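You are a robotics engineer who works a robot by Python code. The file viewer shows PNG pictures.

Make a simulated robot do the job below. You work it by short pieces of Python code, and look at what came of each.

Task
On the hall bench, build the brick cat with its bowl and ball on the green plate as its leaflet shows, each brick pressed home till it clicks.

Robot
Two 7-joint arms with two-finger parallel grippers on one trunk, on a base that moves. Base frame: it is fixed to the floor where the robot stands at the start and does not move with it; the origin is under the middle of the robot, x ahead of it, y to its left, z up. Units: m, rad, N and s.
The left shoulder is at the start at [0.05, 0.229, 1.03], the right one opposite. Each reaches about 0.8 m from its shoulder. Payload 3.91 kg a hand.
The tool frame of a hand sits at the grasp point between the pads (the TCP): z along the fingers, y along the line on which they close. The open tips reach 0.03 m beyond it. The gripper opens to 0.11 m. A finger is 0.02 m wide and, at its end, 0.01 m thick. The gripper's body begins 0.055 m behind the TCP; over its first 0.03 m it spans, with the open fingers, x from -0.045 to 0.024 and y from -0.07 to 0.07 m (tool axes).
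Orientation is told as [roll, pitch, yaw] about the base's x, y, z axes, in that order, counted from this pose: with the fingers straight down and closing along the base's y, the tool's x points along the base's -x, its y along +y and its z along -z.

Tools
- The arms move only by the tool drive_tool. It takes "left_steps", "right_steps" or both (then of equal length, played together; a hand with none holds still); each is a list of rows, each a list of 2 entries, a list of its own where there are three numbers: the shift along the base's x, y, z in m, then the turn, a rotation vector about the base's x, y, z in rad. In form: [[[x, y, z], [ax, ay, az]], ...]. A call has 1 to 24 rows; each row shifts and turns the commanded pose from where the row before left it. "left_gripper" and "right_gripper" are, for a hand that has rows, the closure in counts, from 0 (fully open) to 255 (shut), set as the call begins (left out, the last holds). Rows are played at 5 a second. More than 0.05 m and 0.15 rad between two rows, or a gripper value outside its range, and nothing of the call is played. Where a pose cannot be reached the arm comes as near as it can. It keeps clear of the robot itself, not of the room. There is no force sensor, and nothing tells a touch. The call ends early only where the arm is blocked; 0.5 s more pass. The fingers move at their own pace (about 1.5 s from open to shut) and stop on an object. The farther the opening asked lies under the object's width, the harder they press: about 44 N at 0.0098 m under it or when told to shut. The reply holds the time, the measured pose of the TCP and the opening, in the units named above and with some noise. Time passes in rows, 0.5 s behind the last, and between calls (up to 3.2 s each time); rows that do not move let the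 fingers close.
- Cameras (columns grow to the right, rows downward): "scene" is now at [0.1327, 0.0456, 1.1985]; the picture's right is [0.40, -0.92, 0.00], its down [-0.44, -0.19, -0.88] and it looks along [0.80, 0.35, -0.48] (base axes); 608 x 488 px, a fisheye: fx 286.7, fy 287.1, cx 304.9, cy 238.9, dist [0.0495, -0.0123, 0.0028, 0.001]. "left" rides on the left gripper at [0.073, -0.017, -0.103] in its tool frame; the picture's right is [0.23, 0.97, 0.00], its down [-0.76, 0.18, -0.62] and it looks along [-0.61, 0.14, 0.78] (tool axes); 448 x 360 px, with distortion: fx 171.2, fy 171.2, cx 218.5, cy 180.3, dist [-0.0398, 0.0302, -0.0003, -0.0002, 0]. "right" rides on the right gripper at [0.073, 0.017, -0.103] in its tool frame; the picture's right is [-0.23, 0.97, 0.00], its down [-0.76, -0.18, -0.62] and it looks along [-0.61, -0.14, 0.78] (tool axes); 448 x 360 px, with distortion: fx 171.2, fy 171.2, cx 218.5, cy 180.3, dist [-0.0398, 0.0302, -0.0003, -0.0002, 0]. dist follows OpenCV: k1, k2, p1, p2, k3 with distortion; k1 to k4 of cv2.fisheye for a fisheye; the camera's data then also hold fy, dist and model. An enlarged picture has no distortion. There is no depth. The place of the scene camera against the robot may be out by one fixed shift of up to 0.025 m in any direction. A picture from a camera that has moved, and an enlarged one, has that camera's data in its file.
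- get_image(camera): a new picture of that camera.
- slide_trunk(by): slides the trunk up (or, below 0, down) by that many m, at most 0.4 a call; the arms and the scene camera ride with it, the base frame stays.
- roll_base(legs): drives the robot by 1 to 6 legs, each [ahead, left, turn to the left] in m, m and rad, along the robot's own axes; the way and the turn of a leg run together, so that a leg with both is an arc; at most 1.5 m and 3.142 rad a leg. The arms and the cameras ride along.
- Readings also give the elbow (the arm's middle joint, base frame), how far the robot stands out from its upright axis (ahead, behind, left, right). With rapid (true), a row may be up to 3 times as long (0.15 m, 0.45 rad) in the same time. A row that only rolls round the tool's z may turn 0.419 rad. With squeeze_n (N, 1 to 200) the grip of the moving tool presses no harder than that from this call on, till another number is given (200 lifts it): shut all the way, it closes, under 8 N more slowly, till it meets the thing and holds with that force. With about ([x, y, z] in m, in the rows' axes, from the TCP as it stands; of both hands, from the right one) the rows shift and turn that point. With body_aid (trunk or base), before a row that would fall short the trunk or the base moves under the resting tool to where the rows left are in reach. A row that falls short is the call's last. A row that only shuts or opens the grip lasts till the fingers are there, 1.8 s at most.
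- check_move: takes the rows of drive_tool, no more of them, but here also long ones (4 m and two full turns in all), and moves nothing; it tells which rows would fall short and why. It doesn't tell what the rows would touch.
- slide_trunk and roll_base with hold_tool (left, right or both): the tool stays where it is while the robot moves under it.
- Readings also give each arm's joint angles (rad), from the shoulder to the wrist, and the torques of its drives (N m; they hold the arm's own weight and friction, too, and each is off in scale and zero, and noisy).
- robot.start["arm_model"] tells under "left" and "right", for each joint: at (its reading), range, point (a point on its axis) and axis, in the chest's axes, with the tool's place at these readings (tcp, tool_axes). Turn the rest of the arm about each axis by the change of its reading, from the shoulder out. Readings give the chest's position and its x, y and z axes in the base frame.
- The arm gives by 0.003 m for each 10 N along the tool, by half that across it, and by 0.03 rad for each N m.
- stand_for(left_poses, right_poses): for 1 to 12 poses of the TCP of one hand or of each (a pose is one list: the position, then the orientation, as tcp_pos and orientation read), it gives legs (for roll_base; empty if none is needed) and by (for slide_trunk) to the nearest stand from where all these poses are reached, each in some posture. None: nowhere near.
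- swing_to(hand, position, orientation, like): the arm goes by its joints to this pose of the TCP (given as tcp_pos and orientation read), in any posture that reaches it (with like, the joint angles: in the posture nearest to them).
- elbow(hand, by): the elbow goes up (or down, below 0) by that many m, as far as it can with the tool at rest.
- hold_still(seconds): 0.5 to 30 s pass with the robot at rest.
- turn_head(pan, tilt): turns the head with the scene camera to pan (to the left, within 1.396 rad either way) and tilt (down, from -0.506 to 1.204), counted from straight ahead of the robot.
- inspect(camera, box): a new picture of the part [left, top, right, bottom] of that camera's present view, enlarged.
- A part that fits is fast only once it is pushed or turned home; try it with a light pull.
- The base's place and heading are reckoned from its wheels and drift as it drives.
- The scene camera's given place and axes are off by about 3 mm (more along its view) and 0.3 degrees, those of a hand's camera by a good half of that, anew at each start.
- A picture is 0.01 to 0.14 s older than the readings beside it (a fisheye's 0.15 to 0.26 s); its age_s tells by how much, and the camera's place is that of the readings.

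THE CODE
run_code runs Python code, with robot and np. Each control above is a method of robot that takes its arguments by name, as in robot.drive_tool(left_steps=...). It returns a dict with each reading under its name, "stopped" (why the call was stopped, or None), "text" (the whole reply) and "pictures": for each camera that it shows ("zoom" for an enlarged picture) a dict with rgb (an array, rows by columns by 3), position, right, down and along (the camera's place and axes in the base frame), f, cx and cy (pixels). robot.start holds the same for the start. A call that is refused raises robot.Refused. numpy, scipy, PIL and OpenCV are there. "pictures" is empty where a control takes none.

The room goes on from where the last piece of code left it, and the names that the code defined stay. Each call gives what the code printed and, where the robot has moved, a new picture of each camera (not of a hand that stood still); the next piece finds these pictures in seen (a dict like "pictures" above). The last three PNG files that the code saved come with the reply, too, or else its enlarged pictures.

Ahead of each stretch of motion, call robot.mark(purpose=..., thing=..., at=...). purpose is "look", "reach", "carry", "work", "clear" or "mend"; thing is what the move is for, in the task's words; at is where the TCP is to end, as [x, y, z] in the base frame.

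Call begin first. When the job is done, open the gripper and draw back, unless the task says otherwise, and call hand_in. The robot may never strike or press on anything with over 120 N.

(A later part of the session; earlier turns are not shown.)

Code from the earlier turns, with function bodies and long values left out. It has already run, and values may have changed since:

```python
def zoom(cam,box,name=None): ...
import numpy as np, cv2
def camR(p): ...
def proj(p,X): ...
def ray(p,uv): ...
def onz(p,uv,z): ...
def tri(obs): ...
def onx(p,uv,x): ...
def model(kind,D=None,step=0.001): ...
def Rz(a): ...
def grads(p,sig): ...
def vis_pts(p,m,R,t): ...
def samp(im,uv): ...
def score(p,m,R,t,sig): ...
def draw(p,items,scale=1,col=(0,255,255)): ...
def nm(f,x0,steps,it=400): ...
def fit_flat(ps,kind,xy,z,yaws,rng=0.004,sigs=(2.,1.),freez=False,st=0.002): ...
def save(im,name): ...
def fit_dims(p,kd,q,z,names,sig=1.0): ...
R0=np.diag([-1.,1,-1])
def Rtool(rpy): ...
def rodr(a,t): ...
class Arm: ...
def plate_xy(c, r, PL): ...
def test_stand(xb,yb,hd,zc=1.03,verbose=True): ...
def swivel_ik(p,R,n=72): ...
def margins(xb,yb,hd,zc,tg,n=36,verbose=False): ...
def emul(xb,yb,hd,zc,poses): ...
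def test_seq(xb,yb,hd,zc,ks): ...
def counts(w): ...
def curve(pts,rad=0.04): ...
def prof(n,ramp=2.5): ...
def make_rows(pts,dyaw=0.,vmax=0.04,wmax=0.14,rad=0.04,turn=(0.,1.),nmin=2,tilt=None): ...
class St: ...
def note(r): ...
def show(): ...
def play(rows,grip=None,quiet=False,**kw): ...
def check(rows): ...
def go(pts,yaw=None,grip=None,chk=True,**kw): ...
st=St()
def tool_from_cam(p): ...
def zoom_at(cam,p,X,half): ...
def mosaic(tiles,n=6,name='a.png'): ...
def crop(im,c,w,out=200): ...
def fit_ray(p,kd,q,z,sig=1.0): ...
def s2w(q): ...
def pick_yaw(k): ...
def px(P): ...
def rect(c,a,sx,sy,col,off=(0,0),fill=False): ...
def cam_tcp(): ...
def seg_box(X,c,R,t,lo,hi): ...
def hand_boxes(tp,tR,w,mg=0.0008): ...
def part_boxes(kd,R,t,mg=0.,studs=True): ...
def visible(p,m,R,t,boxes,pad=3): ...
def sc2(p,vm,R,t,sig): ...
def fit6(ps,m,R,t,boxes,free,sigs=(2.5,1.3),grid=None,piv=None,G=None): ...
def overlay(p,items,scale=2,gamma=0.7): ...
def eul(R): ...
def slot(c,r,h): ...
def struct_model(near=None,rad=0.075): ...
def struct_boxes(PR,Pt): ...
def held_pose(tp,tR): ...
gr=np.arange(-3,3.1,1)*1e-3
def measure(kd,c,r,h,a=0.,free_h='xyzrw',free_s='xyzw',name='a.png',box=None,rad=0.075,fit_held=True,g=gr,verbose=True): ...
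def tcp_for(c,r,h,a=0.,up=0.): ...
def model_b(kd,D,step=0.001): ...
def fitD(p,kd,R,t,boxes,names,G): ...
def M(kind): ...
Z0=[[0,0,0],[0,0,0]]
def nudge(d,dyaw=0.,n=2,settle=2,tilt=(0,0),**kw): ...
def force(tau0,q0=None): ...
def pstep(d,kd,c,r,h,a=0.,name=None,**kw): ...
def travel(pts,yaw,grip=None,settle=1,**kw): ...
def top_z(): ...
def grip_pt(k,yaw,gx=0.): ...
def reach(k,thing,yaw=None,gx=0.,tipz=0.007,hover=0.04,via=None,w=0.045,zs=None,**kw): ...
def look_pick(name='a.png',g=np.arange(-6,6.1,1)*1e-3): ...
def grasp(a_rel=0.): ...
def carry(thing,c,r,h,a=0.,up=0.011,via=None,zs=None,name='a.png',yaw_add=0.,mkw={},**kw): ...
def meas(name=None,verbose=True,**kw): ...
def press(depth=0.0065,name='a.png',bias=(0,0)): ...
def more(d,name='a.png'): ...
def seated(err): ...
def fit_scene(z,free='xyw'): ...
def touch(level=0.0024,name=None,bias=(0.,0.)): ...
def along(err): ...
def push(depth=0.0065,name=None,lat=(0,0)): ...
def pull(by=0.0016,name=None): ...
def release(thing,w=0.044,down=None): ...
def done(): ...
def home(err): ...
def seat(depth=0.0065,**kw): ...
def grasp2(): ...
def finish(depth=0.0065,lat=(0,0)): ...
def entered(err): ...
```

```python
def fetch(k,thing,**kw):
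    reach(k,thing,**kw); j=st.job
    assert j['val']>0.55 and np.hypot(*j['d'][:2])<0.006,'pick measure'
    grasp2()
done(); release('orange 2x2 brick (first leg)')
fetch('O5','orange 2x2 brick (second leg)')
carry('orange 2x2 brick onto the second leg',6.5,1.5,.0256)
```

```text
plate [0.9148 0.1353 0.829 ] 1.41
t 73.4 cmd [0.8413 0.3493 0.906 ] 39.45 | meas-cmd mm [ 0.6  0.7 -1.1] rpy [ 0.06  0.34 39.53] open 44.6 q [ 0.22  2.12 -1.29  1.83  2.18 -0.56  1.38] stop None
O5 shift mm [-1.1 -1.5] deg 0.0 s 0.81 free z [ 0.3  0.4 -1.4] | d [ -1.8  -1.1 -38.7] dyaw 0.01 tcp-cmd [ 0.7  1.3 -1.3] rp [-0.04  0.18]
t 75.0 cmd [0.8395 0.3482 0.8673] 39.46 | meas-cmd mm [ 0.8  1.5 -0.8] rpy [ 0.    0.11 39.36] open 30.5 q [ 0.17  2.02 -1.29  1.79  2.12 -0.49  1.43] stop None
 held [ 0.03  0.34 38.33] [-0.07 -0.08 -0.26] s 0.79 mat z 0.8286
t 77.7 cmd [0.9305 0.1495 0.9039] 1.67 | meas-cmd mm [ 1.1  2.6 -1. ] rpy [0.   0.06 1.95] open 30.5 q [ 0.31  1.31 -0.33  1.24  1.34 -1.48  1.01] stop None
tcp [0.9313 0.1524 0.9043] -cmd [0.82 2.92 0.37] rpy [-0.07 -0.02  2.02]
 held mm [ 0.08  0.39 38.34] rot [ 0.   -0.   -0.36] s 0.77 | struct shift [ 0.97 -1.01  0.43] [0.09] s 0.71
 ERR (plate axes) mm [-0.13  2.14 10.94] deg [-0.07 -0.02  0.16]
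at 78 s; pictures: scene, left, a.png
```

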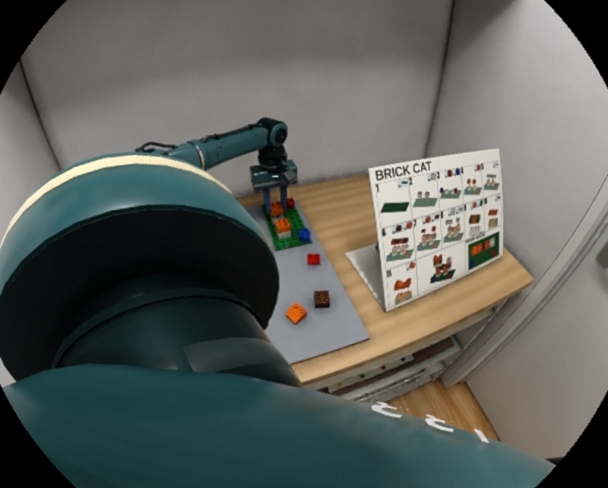

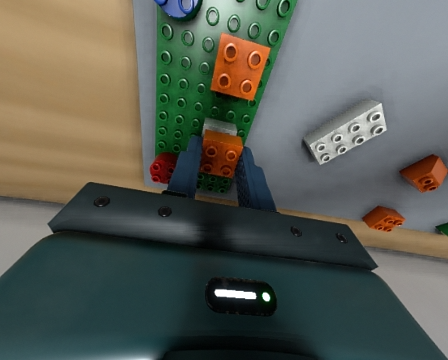

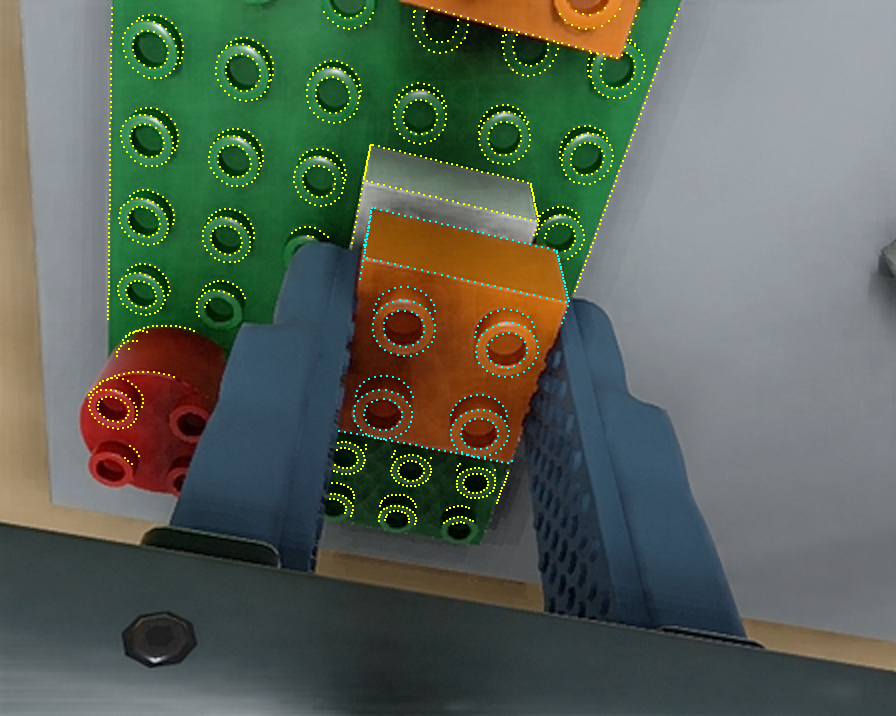

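```python
seat(bias=(0.0002,0))
```

```text
over seat 2.4 err [-0.3  -0.99  3.84] [ 0.  -0.1 -0.3] held [ 0.2  0.3 38.1] tcp-cmd [0.1 1.3 0.9] F [-2.  -0.  -1.2] open 0.0305
NOT ENTERED
at 79 s; pictures: scene, left, 379_zoom.png, 380_zoom.png
```

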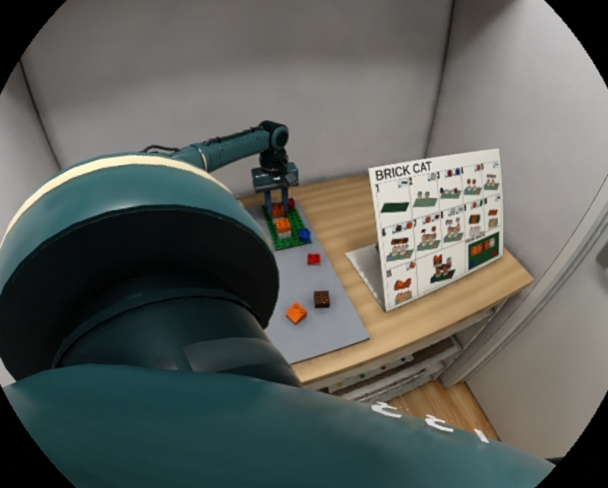

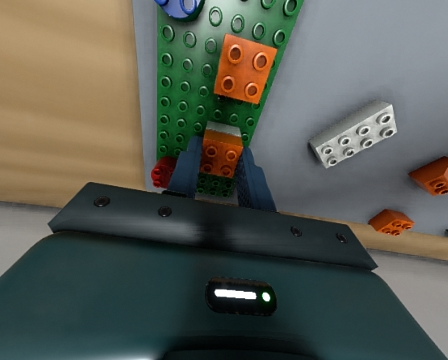

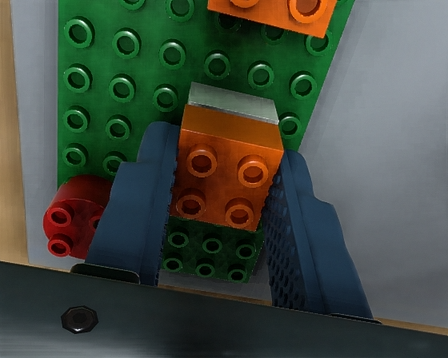

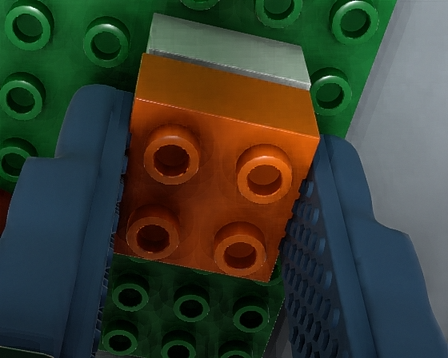

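```python
def centre(bx=0.0002,gain=1.0,dz=0.):
    e=st.err; nudge([gain*(bx-e[0]),-gain*e[1],dz],dyaw=-st.ea[2] if abs(st.ea[2])>0.008 else 0.,n=1,settle=1,quiet=True); return meas(verbose=False)
def seat(depth=0.0065,bias=(0.0002,0),tries=2,**kw):
    err,ea=touch(bias=bias,**kw)
    for i in range(tries):
        if entered(err): break
        err,ea=centre(bias[0])
    if not entered(err): print('NOT ENTERED'); return False
    return finish(depth)
err,ea=centre()
if entered(err): finish()
```

```text
over seat 2.4 err [-0.33 -0.62  4.06] [-0.   0.  -0.2] held [ 0.1  0.3 38.2] tcp-cmd [-0.3  0.9  1.4] F [-0.9  1.6 -1.7] open 0.0305
at 80 s; pictures: scene, 384_zoom.png, 385_zoom.png
```

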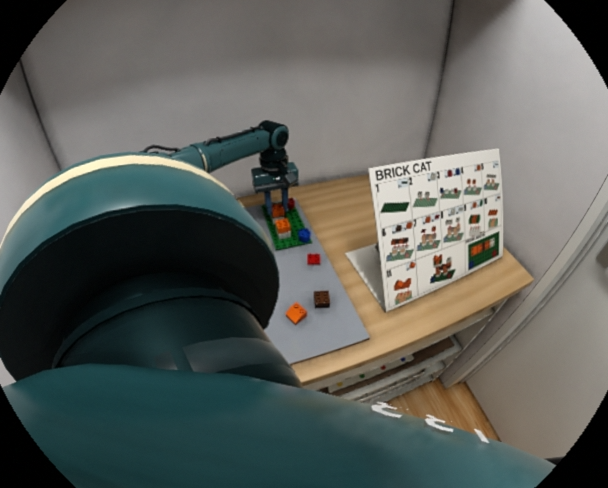

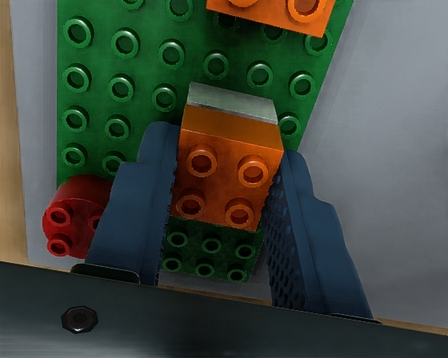

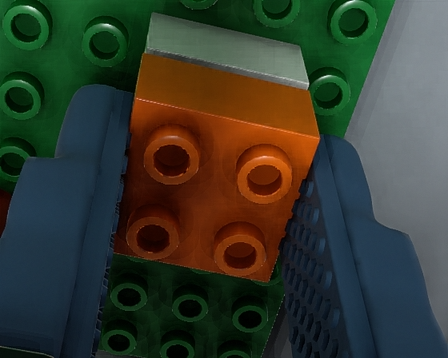

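```python
err,ea=centre(gain=0.7,dz=0.0007)
if entered(err): finish()
```

```text
over seat 3.1 err [0.1  0.09 3.28] [-0.1 -0.1 -0.2] held [ 0.2  0.3 38.1] tcp-cmd [-0.9  1.  -0.5] F [-1.   2.   0.4] open 0.0305
  over seat -6.5 err [ 0.44 -0.09 -0.48] [-0.1 -0.  -0. ] held [ 0.   0.3 38.5] tcp-cmd [-0.3  2.1  5.8] F [  1.8  -1.4 -10.3] open 0.0305
  over seat 1.6 err [ 0.38 -0.14 -0.34] [ 0.1 -0.  -0. ] held [ 0.1  0.3 38.3] tcp-cmd [-0.7  3.4 -0.7] F [-1.1  0.1  2. ] open 0.0305
  plate z 0.8305
HOLDS
at 82 s; pictures: scene, a.png
```

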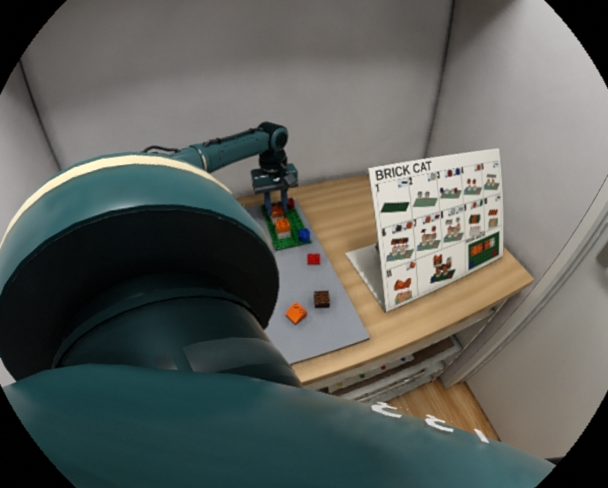

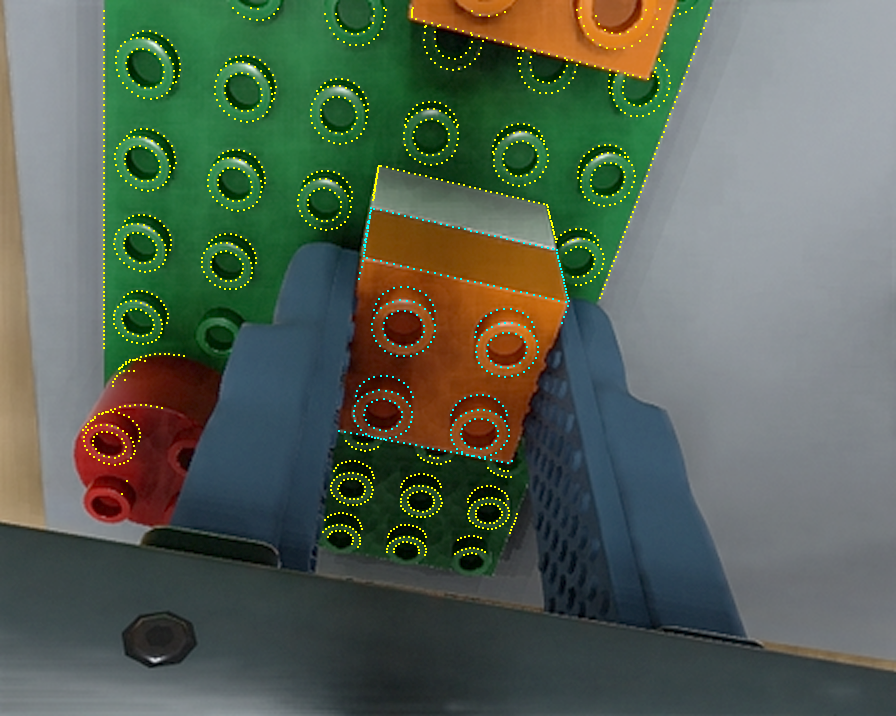

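```python
ps=robot.get_image(camera='scene')['pictures']['scene']; zq=zoom('scene',[240,170,320,250])
R,t=held_pose(st.tp,st.tR); so=np.array([0.0125,0.0003,0.])
Rs,ts,val,v=fit6([zq],M('22'),R,t+so,hand_boxes(st.tp+so,st.tR,.0315),'xy',sigs=(2,1),grid=dict(x=gr*3,y=gr)); print(v,val)
tps=st.tp+ts-t
S=6; c=proj(zq,ts+[0,0,.012])[0].astype(int); x0,y0=c-85
im=cv2.resize(zq['rgb'][y0:y0+150,x0:x0+170],None,fx=S,fy=S,interpolation=cv2.INTER_CUBIC); im=(255*(im/255.)**0.55).astype(np.uint8)
def L(a,b,col): 
    uv=(proj(zq,np.array([a,b]))-[x0,y0]+.5)*S-.5; cv2.line(im,tuple(int(v) for v in uv[0]),tuple(int(v) for v in uv[1]),col,1)
w=.0157
for s in (1,-1):
    for a,b in (([.01,s*w,.03],[.01,s*w,-.02]),([.01,s*w,.03],[.01,s*(w+.01),.03]),([.01,s*(w+.01),.03],[.01,s*(w+.01),0]),([.01,s*(w+.01),.03],[-.01,s*(w+.01),.03]),([-.01,s*(w+.01),.03],[-.01,s*(w+.01),0])):
        L(st.tR@a+tps,st.tR@b+tps,(255,255,0))
P,_,_=visible(zq,M('22'),Rs,ts,[])
for u,v in ((proj(zq,P@Rs.T+ts)-[x0,y0]+.5)*S-.5).astype(int): im[v:v+2,u:u+2]=(0,255,255)
save(im,'a.png')
```

```text
[-0.0017 -0.0019] 0.7147799208787888
at 82 s; pictures: a.png
```

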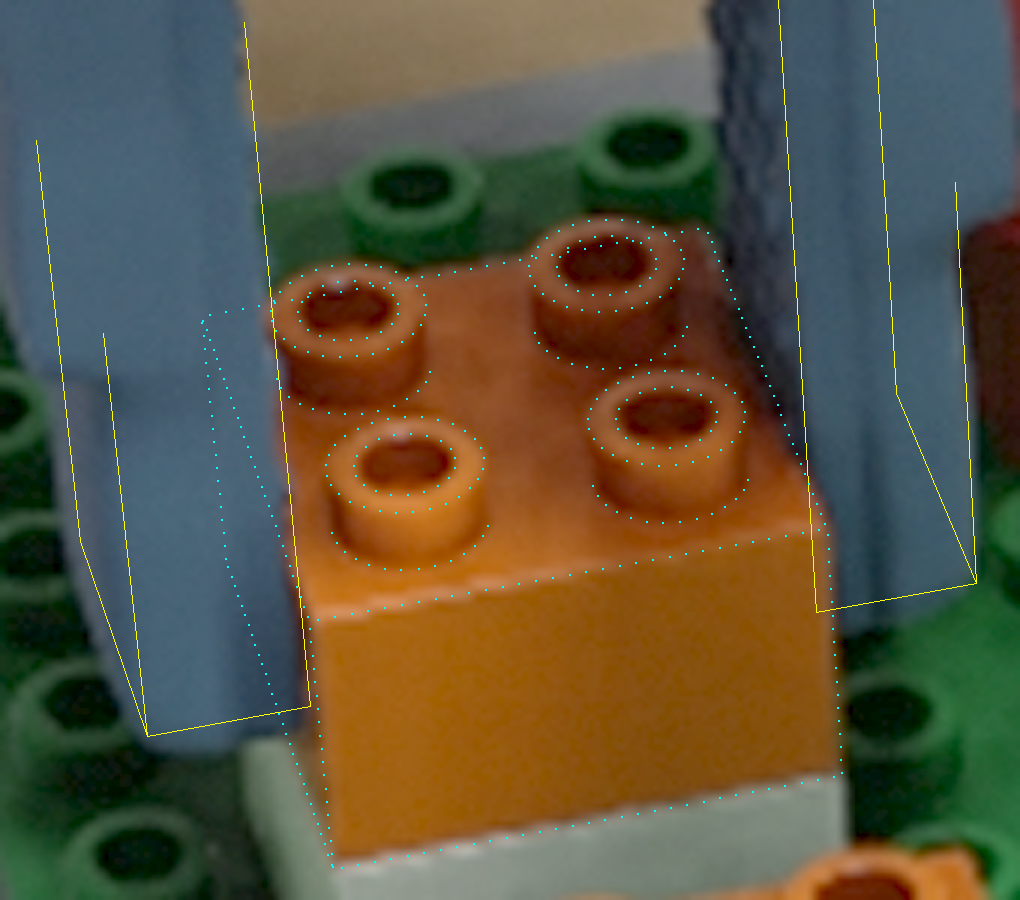

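```python
ZC=0.8284
def grasp3(hz):
    st.job['d'][2]=ZC+hz-st.cp[2]; grasp2()
def fetch(k,thing,hz=0.038,**kw):
    reach(k,thing,**kw); j=st.job
    assert j['val']>0.55 and np.hypot(*j['d'][:2])<0.006,'pick measure'
    grasp3(hz)
done(); release('orange 2x2 brick (second leg)')
reach('P8','white 2x8 plate',gx=-0.016,tipz=0.003,hover=0.042)
```

```text
plate [0.9155 0.1359 0.829 ] 1.37
t 86.3 cmd [0.9    0.4883 0.904 ] 78.62 | meas-cmd mm [ 0.9  1.6 -1.1] rpy [ 0.11  0.29 78.55] open 44.3 q [ 0.56  2.07 -1.75  1.42  2.5  -0.72  1.44] stop None
P8 shift mm [-0.4  0.7] deg -0.4 s 0.76 free z [ 0.   0.  -0.1] | d [ -1.7  -0.5 -42.2] dyaw -0.13 tcp-cmd [1.2 3.  0.2] rp [0.1  0.19]
at 86 s; pictures: scene, left, a.png
```

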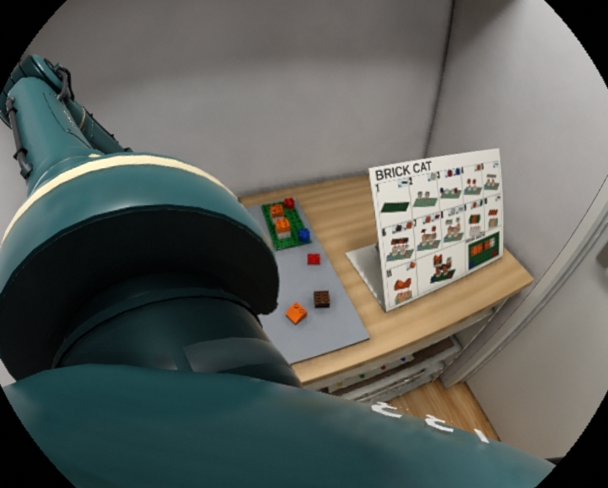

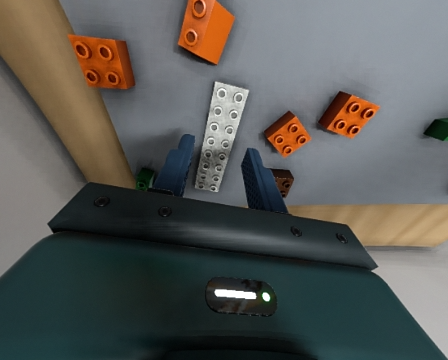

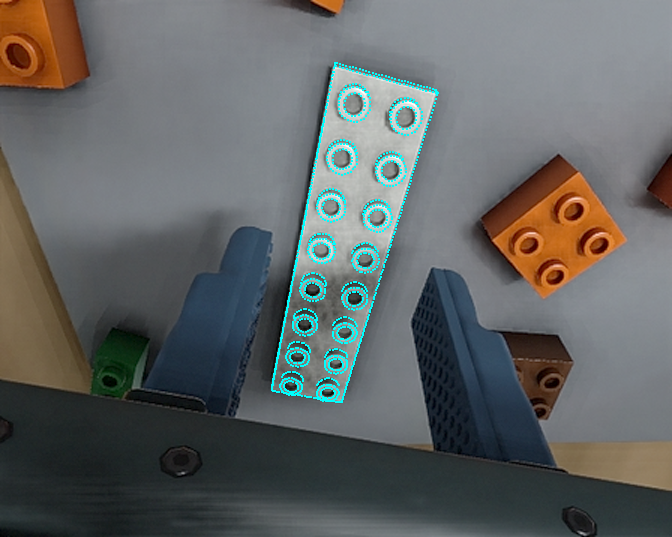

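```python
grasp3(0.033)
z=zoom('left',[135,70,305,206],'a.png')
```

```text
t 88.1 cmd [0.8983 0.4878 0.8614] 78.49 | meas-cmd mm [0.9 1.2 0.2] rpy [ 0.11  0.17 78.55] open 30.7 q [ 0.61  1.97 -1.84  1.38  2.53 -0.64  1.42] stop None
 held [-16.51   0.21  32.82] [-0.11 -0.01 -0.48] s 0.75 mat z 0.8283
at 88 s; pictures: scene, left, a.png
```

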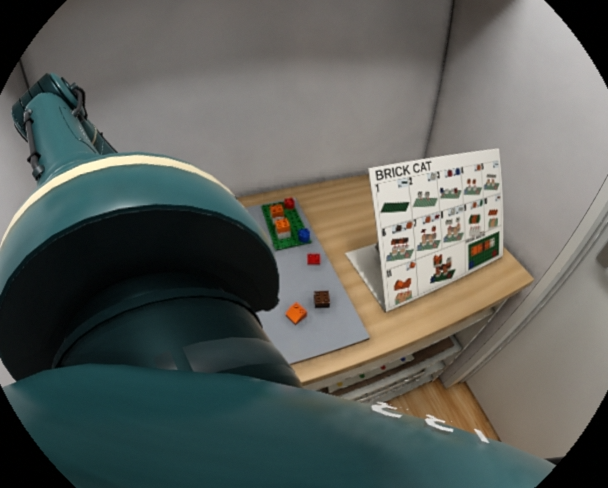

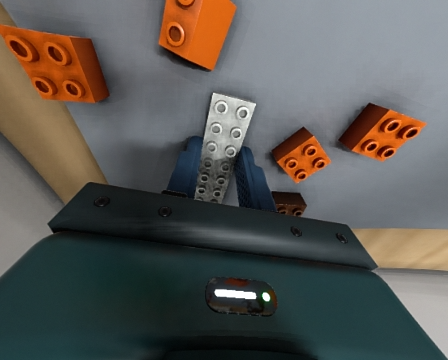

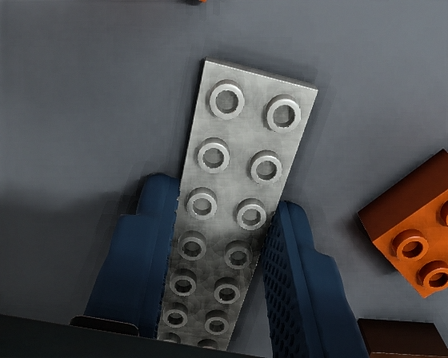

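```python
exec(open('lib9.py').read().split('def carry')[1].split('def meas')[0].join(['def carry','']).replace('settle=2','settle=3'))
def touch(level=0.003,name=None,bias=(0.,0.)):
    j=st.job; e=st.err.copy(); j['z0']=st.cp[2]-e[2]; j['tau0']=st.tau.copy()
    assert np.hypot(e[0],e[1])<0.005 and 0.005<e[2]<0.02,'hover error'
    robot.mark(purpose='work',thing='set on its studs and press home: '+j['thing'],at=[float(x) for x in st.tp-e])
    dz1=e[2]-0.0065; rest=0.0065-level; w=-st.ea[2]; lev=(st.tR@st.ht)[:2]; c=w*np.array([-lev[1],lev[0]])
    rows=[[[float(bias[0]-e[0]-c[0]),float(bias[1]-e[1]-c[1]),float(-dz1*.5)],[0,0,float(w)]],[[0,0,float(-dz1*.5)],[0,0,0]]]+[[[0,0,-rest/2],[0,0,0]]]*2+[Z0]
    play(rows,quiet=True)
    return meas(name=name,verbose=False)
st.off=np.array([0.0002,0.0024,-0.0003])
carry('white 2x8 plate onto both legs',5.5,1.5,.0448,turn=(.15,.8),mkw=dict(box=[125,60,315,212],rad=0.11,free_h='xyzpw'))
```

```text
t 92.4 cmd [0.8984 0.1488 0.9179] 1.84 | meas-cmd mm [-0.9  0.1 -1.4] rpy [0.23 0.   1.83] open 30.6 q [ 0.44  1.48 -0.64  1.42  1.52 -1.37  1.16] stop None
tcp [0.8993 0.1509 0.9172] -cmd [ 0.86  2.14 -0.7 ] rpy [ 0.2  -0.04  1.76]
 held mm [-15.79   0.01  31.78] rot [-0.    0.15 -0.4 ] s 0.77 | struct shift [ 1.22 -0.09 -0.75] [-0.14] s 0.69
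 ERR (plate axes) mm [-1.25 -0.28 12.39] deg [0.2  0.11 0.14]
at 92 s; pictures: scene, left, a.png
```

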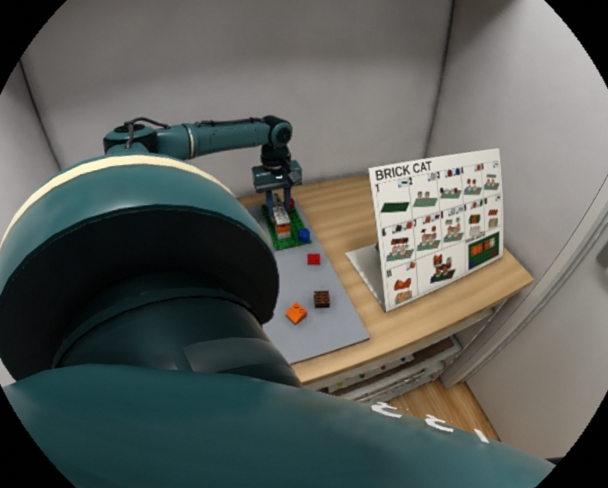

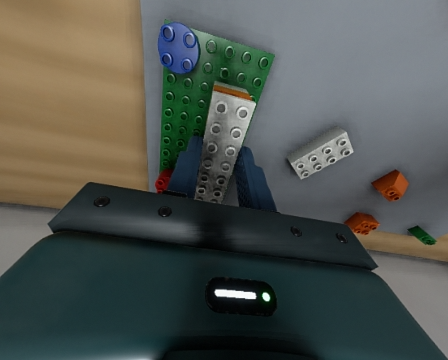

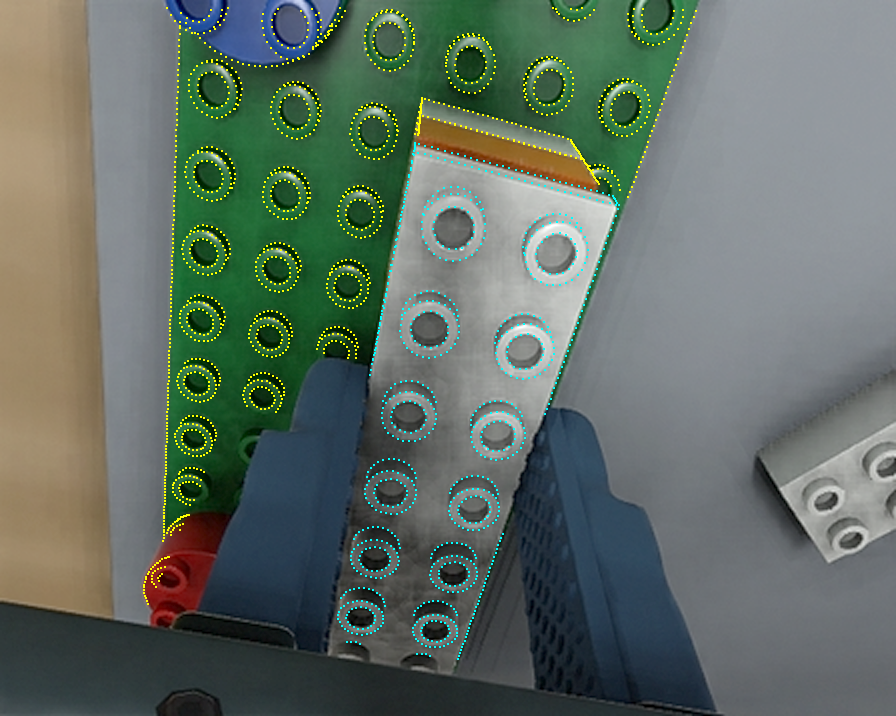

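```python
def depth_profile(kd,z,dzs=np.arange(-2,2.1,.5),free='xyw'):
    R,t=held_pose(st.tp,st.tR); B=hand_boxes(st.tp,st.tR,.0315); d=(t-z['position']); d/=abs(d[2]); out=[]
    for dz in dzs:
        t1=t+d*dz*1e-3; R2,t2,val,v=fit6([z],M(kd),R,t1,B+part_boxes(kd,R,t1),free,sigs=(1.3,),G=st.tR@R0); print(((t2-st.tp)@st.tR*1e3).round(2),eul(R0@st.tR.T@R2).round(2),round(val,4))
st.hR=R0@Rz(np.radians(-0.4))
zz=zoom('left',[165,85,290,205]); depth_profile('p28',zz)
```

```text
[-14.65  -0.23  29.78] [ 0.   -0.   -0.38] 0.6769
[-15.02  -0.16  30.28] [ 0.   -0.   -0.39] 0.7158
[-15.31  -0.06  30.78] [ 0.   -0.   -0.36] 0.7417
[-15.54  -0.02  31.28] [ 0.   -0.   -0.36] 0.7571
[-15.93   0.07  31.78] [-0.    0.   -0.41] 0.7684
[-16.17   0.14  32.28] [-0.    0.   -0.43] 0.7783
[-16.4    0.2   32.78] [-0.   0.  -0.4] 0.774
[-16.68   0.26  33.28] [-0.   0.  -0.4] 0.7569
[-16.93   0.35  33.78] [ 0.  -0.  -0.4] 0.7265
at 92 s; pictures: 420_zoom.png
```

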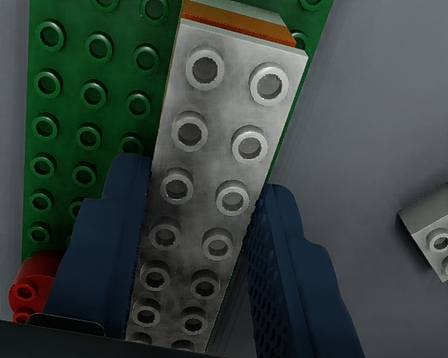

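```python
st.ht=np.array([-16.32,0.18,32.6])*1e-3; st.job['mkw']['free_h']='xyw'
meas()
err,ea=touch(bias=(0.0001,0),name='a.png')
```

```text
tcp [0.8993 0.1509 0.9172] -cmd [ 0.86  2.14 -0.7 ] rpy [ 0.2  -0.04  1.76]
 held mm [-16.31   0.13  32.6 ] rot [ 0.   -0.   -0.39] s 0.76 | struct shift [ 1.21 -0.08 -0.7 ] [-0.16] s 0.69
 ERR (plate axes) mm [-0.72 -0.16 11.53] deg [ 0.2  -0.04  0.17]
  over seat 3.0 err [0.11 0.02 3.5 ] [ 0.1 -0.   0. ] held [-16.3   0.2  32.6] tcp-cmd [0.6 1.4 0.6] F [ 1.2 -0.8 -1.7] open 0.0306
at 94 s; pictures: scene, left, a.png
```

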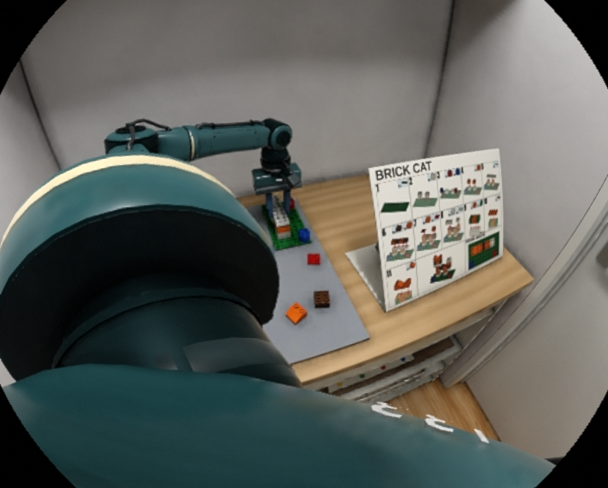

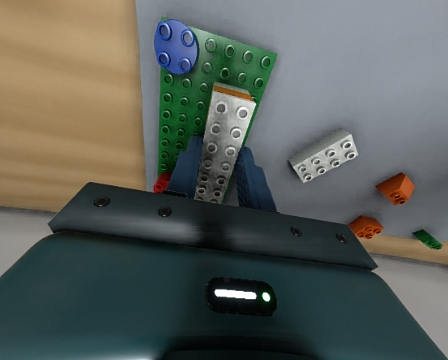

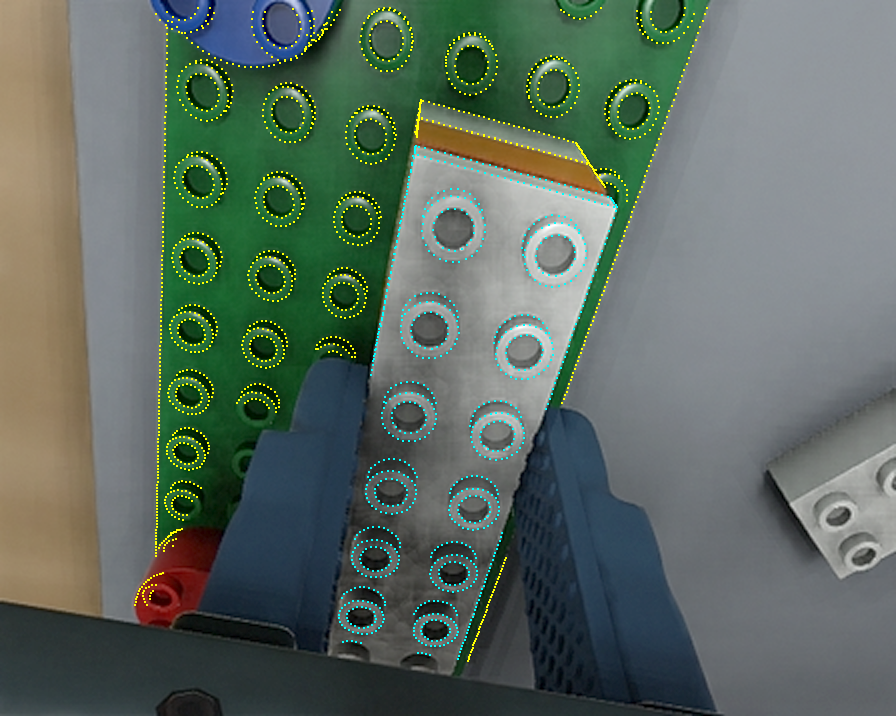

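```python
st.job['mkw']['free_h']='xyzpw'
err,ea=push(0.009,name='a.png')
```

```text
over seat -9.0 err [ 0.03 -0.11  2.88] [ 0.  -0.6  0. ] held [-16.3   0.1  32.4] tcp-cmd [ 0.2  1.8 11.7] F [  3.3  -4.5 -19.7] open 0.0306
at 95 s; pictures: scene, a.png
```

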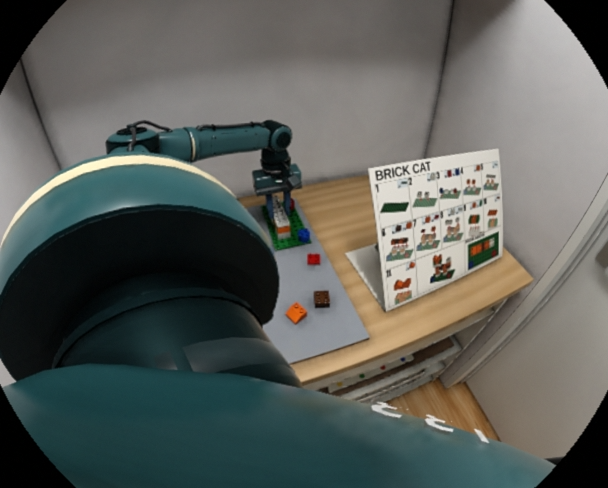

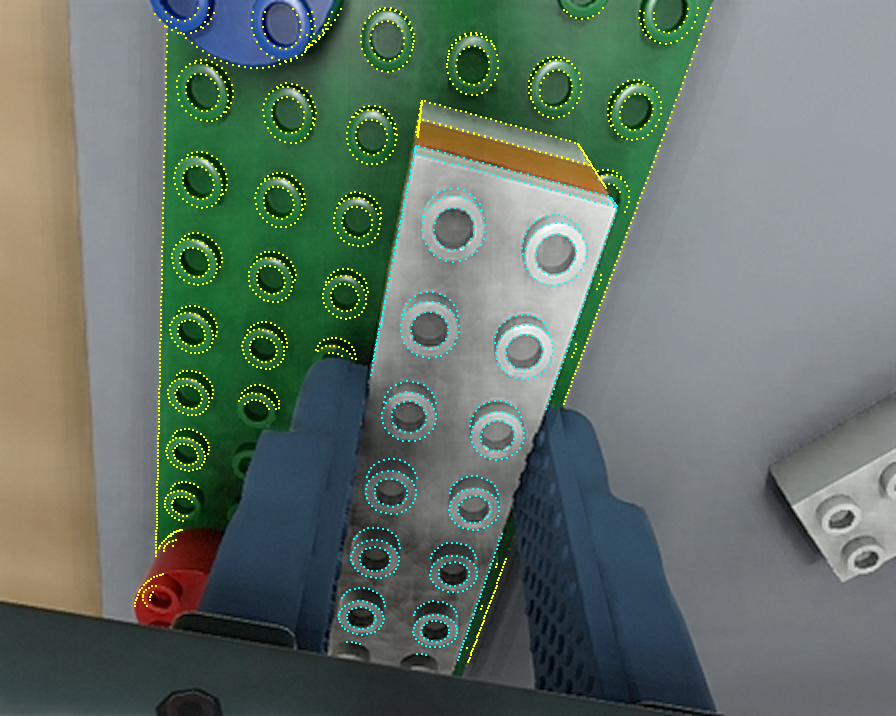

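```python
err,ea=push(0.013,name='a.png')
```

```text
over seat -13.0 err [-0.1  -0.14  0.12] [ 0.1 -0.2  0. ] held [-16.2   0.1  32.3] tcp-cmd [ 0.2  1.  11.3] F [  3.2  -4.7 -20.9] open 0.0306
at 95 s; pictures: scene, a.png
```

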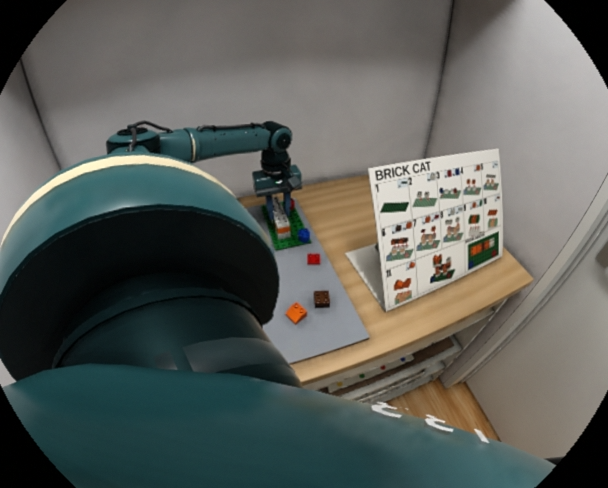

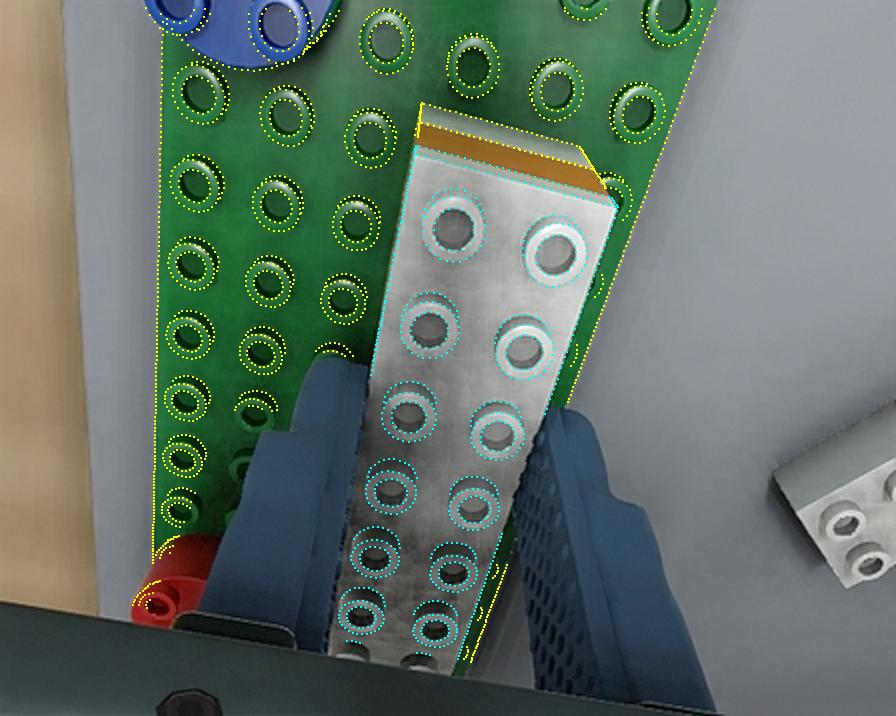

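```python
j=st.job
robot.mark(purpose='work',thing='try with a light pull: white 2x8 plate',at=[float(x) for x in st.tp])
j['by']=0.0016; nudge([0,0,j['z0']+0.0016-st.cp[2]],n=3,settle=1,quiet=True); err,ea=meas(verbose=False); print(st.mPt,home(err))
ps=robot.get_image(camera='scene')['pictures']['scene']; zq=zoom('scene',[245,180,325,260],'a.png')
```

```text
over seat 1.6 err [ 0.   -0.2   0.51] [0.3 0.  0.1] held [-16.2   0.1  32.3] tcp-cmd [-0.4  2.5 -0.2] F [ 0.2 -1.8  0.6] open 0.0306
[0.9161 0.1364 0.83  ] True
at 97 s; pictures: scene, right, a.png
```

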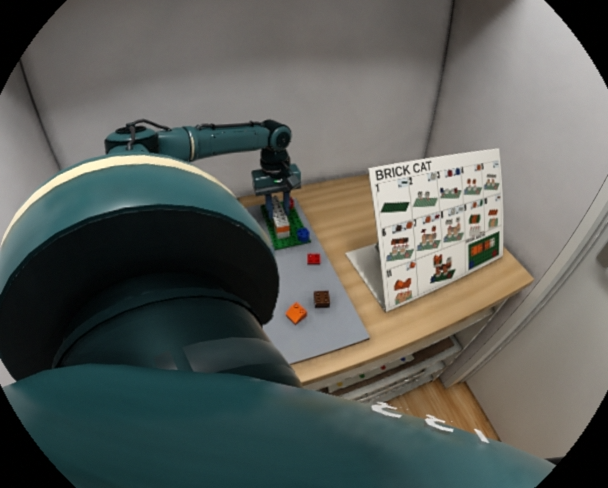

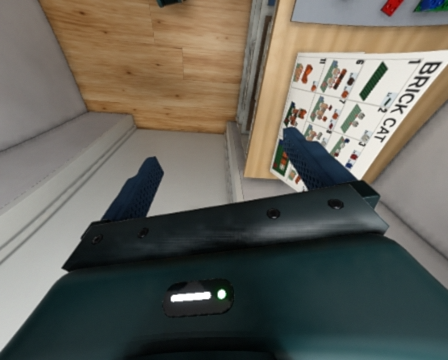

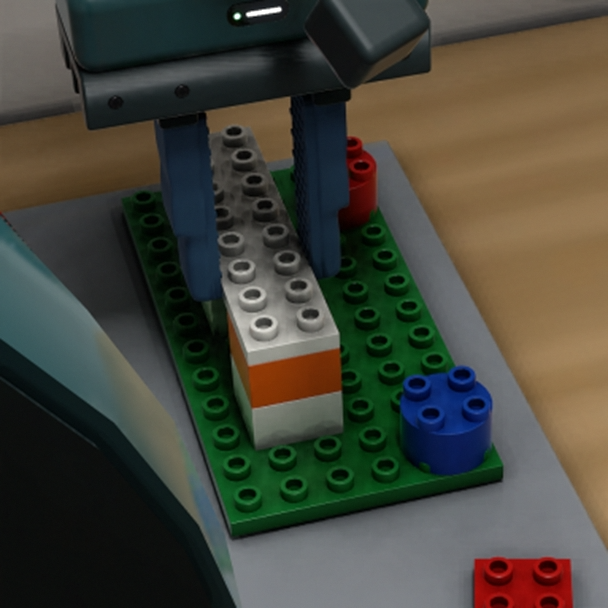

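```python
done(); release('white 2x8 plate')
fetch('O2','orange 2x2 brick (body, front)')
carry('orange 2x2 brick onto the body, front',2.5,1.5,.0512,mkw=dict(rad=0.085))
```

```text
plate [0.9159 0.1362 0.829 ] 1.38
t 100.8 cmd [0.7781 0.4635 0.9063] -17.41 | meas-cmd mm [0.6 1.3 0.7] rpy [ -0.06   0.34 -17.25] open 44.7 q [ 0.69  2.33 -1.83  1.98  1.98 -0.54  0.25] stop None
O2 shift mm [-1.4 -0.7] deg 0.6 s 0.82 free z [ 0. -0. -0.] | d [ -1.    0.5 -41.6] dyaw 0.41 tcp-cmd [-0.2  1.2  1.3] rp [0.02 0.12]
t 102.3 cmd [0.7771 0.4639 0.8664] -16.99 | meas-cmd mm [ 0.8  1.  -0.4] rpy [ -0.06   0.17 -16.84] open 30.3 q [ 0.69  2.21 -1.92  1.93  1.94 -0.44  0.3 ] stop None
 held [ 0.93  0.35 38.13] [ 0.05 -0.15 -0.35] s 0.73 mat z 0.8282
t 105.6 cmd [0.8682 0.1483 0.9296] 1.73 | meas-cmd mm [-0.  -0.3 -0.3] rpy [ 0.17 -0.11  1.6 ] open 30.3 q [ 0.22  1.56 -0.47  1.57  1.56 -1.33  1.26] stop None
tcp [0.8688 0.1516 0.93  ] -cmd [0.56 3.32 0.32] rpy [ 0.26 -0.15  1.71]
 held mm [ 1.14  0.34 37.98] rot [ 0.   -0.   -0.42] s 0.71 | struct shift [0.23 1.47 0.18] [0.18] s 0.68
 ERR (plate axes) mm [ 0.   -0.39 11.6 ] deg [ 0.26 -0.14 -0.27]
at 106 s; pictures: scene, left, a.png
```

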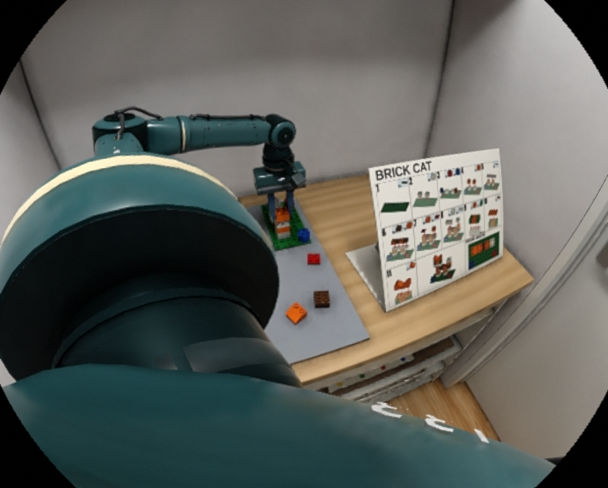

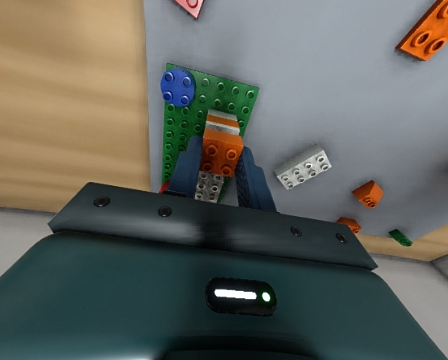

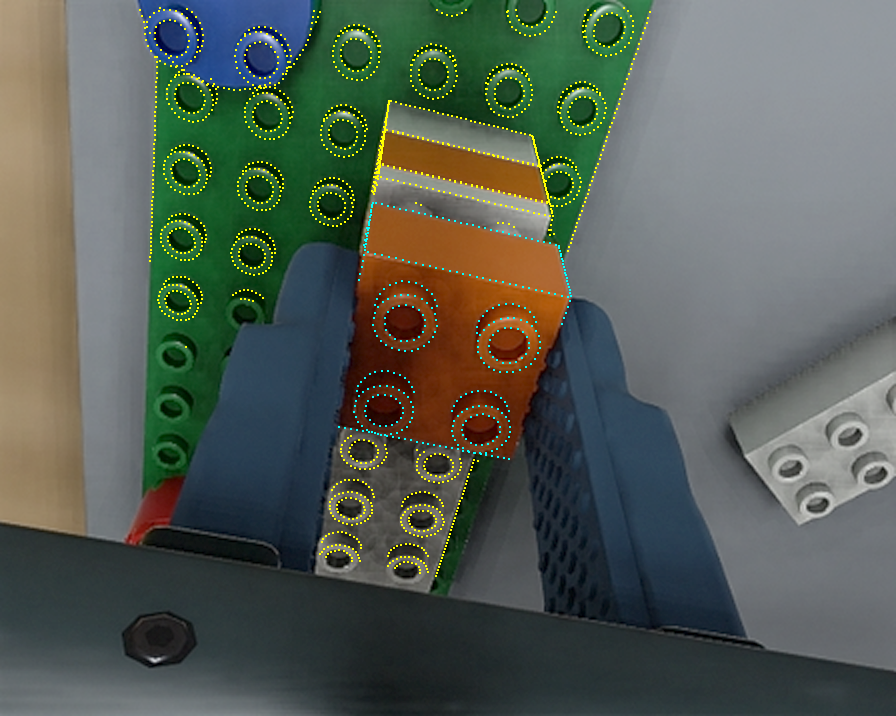

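```python
st.job['mkw'].update(free_s='xyzrpw',rad=0.1); meas()
def centre(bx=0.0002,gain=0.9,dz=0.0003):
    e=st.err; nudge([gain*(bx-e[0]),-gain*e[1],dz],dyaw=-st.ea[2] if abs(st.ea[2])>0.008 else 0.,n=1,settle=1,quiet=True); return meas(verbose=False)
seat()
```

```text
tcp [0.8688 0.1516 0.93  ] -cmd [0.56 3.32 0.32] rpy [ 0.26 -0.15  1.71]
 held mm [ 1.15  0.33 37.97] rot [ 0.   -0.   -0.41] s 0.72 | struct shift [0.39 1.36 0.42] [0.15 0.37 0.27] s 0.68
 ERR (plate axes) mm [-0.24 -0.26 11.37] deg [ 0.1  -0.51 -0.35]
  over seat 3.0 err [0.46 0.47 3.91] [-0.1 -0.4  0.4] held [ 1.2  0.3 37.8] tcp-cmd [0.2 1.1 1.3] F [ 0.9 -0.5 -0.5] open 0.0303
  over seat 3.3 err [0.4  0.42 3.96] [-0.  -0.4  0.4] held [ 1.3  0.3 37.8] tcp-cmd [0.5 1.5 1. ] F [ 0.6 -0.3  0.3] open 0.0303
  over seat 3.6 err [ 0.33 -0.53  4.18] [ 0.  -0.5  0.5] held [ 1.2  0.3 37.9] tcp-cmd [0.8 0.8 0.1] F [ 0.7 -1.2 -0.2] open 0.0303
NOT ENTERED
at 108 s; pictures: scene, left, 467_zoom.png, 470_zoom.png, 471_zoom.png
```

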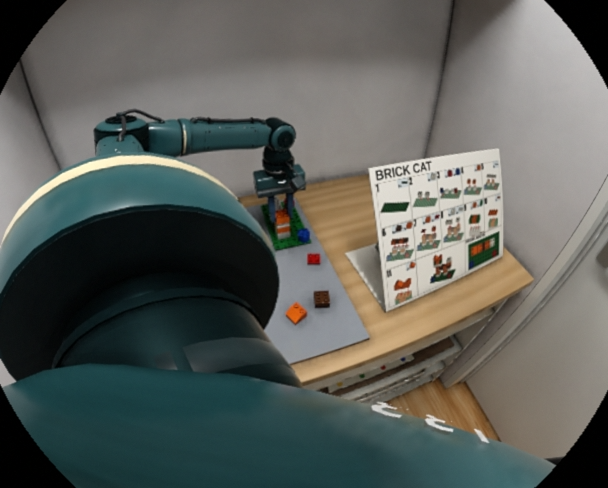

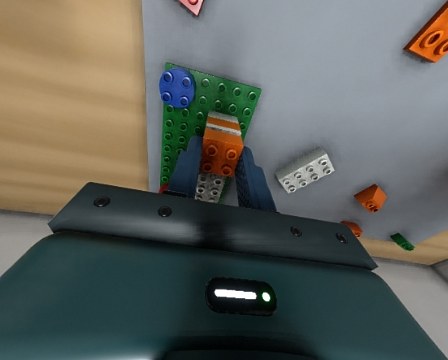

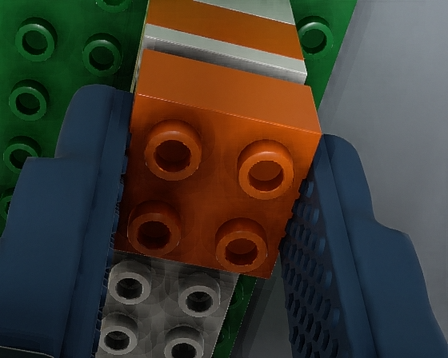

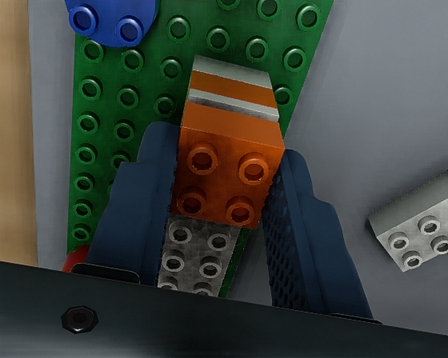

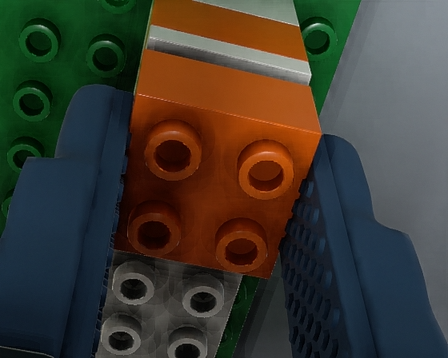

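```python
play([[[-0.0001,0.0002,-0.0006],[0,0,-0.006]],[[0,0.0005,-0.0007],[0,0,0]],Z0],quiet=True); err,ea=meas(verbose=False)
if entered(err): finish()
```

```text
over seat 2.3 err [-0.14  0.07  3.3 ] [-0.2 -0.4  0.2] held [ 1.2  0.3 37.9] tcp-cmd [0.5 0.7 1.2] F [-0.4  1.2 -0.8] open 0.0303
  over seat -6.5 err [ 0.    0.03 -0.09] [-0.3 -0.2  0.1] held [ 1.2  0.3 37.9] tcp-cmd [0.3 1.9 5.3] F [ 2.  -0.3 -9.6] open 0.0303
  over seat 1.6 err [ 0.01 -0.01 -0.22] [-0.2 -0.2  0.2] held [ 1.2  0.3 38. ] tcp-cmd [ 0.3  2.5 -0.5] F [ 1.2 -1.4  0.7] open 0.0303
  plate z 0.8295
HOLDS
at 110 s; pictures: scene, a.png
```

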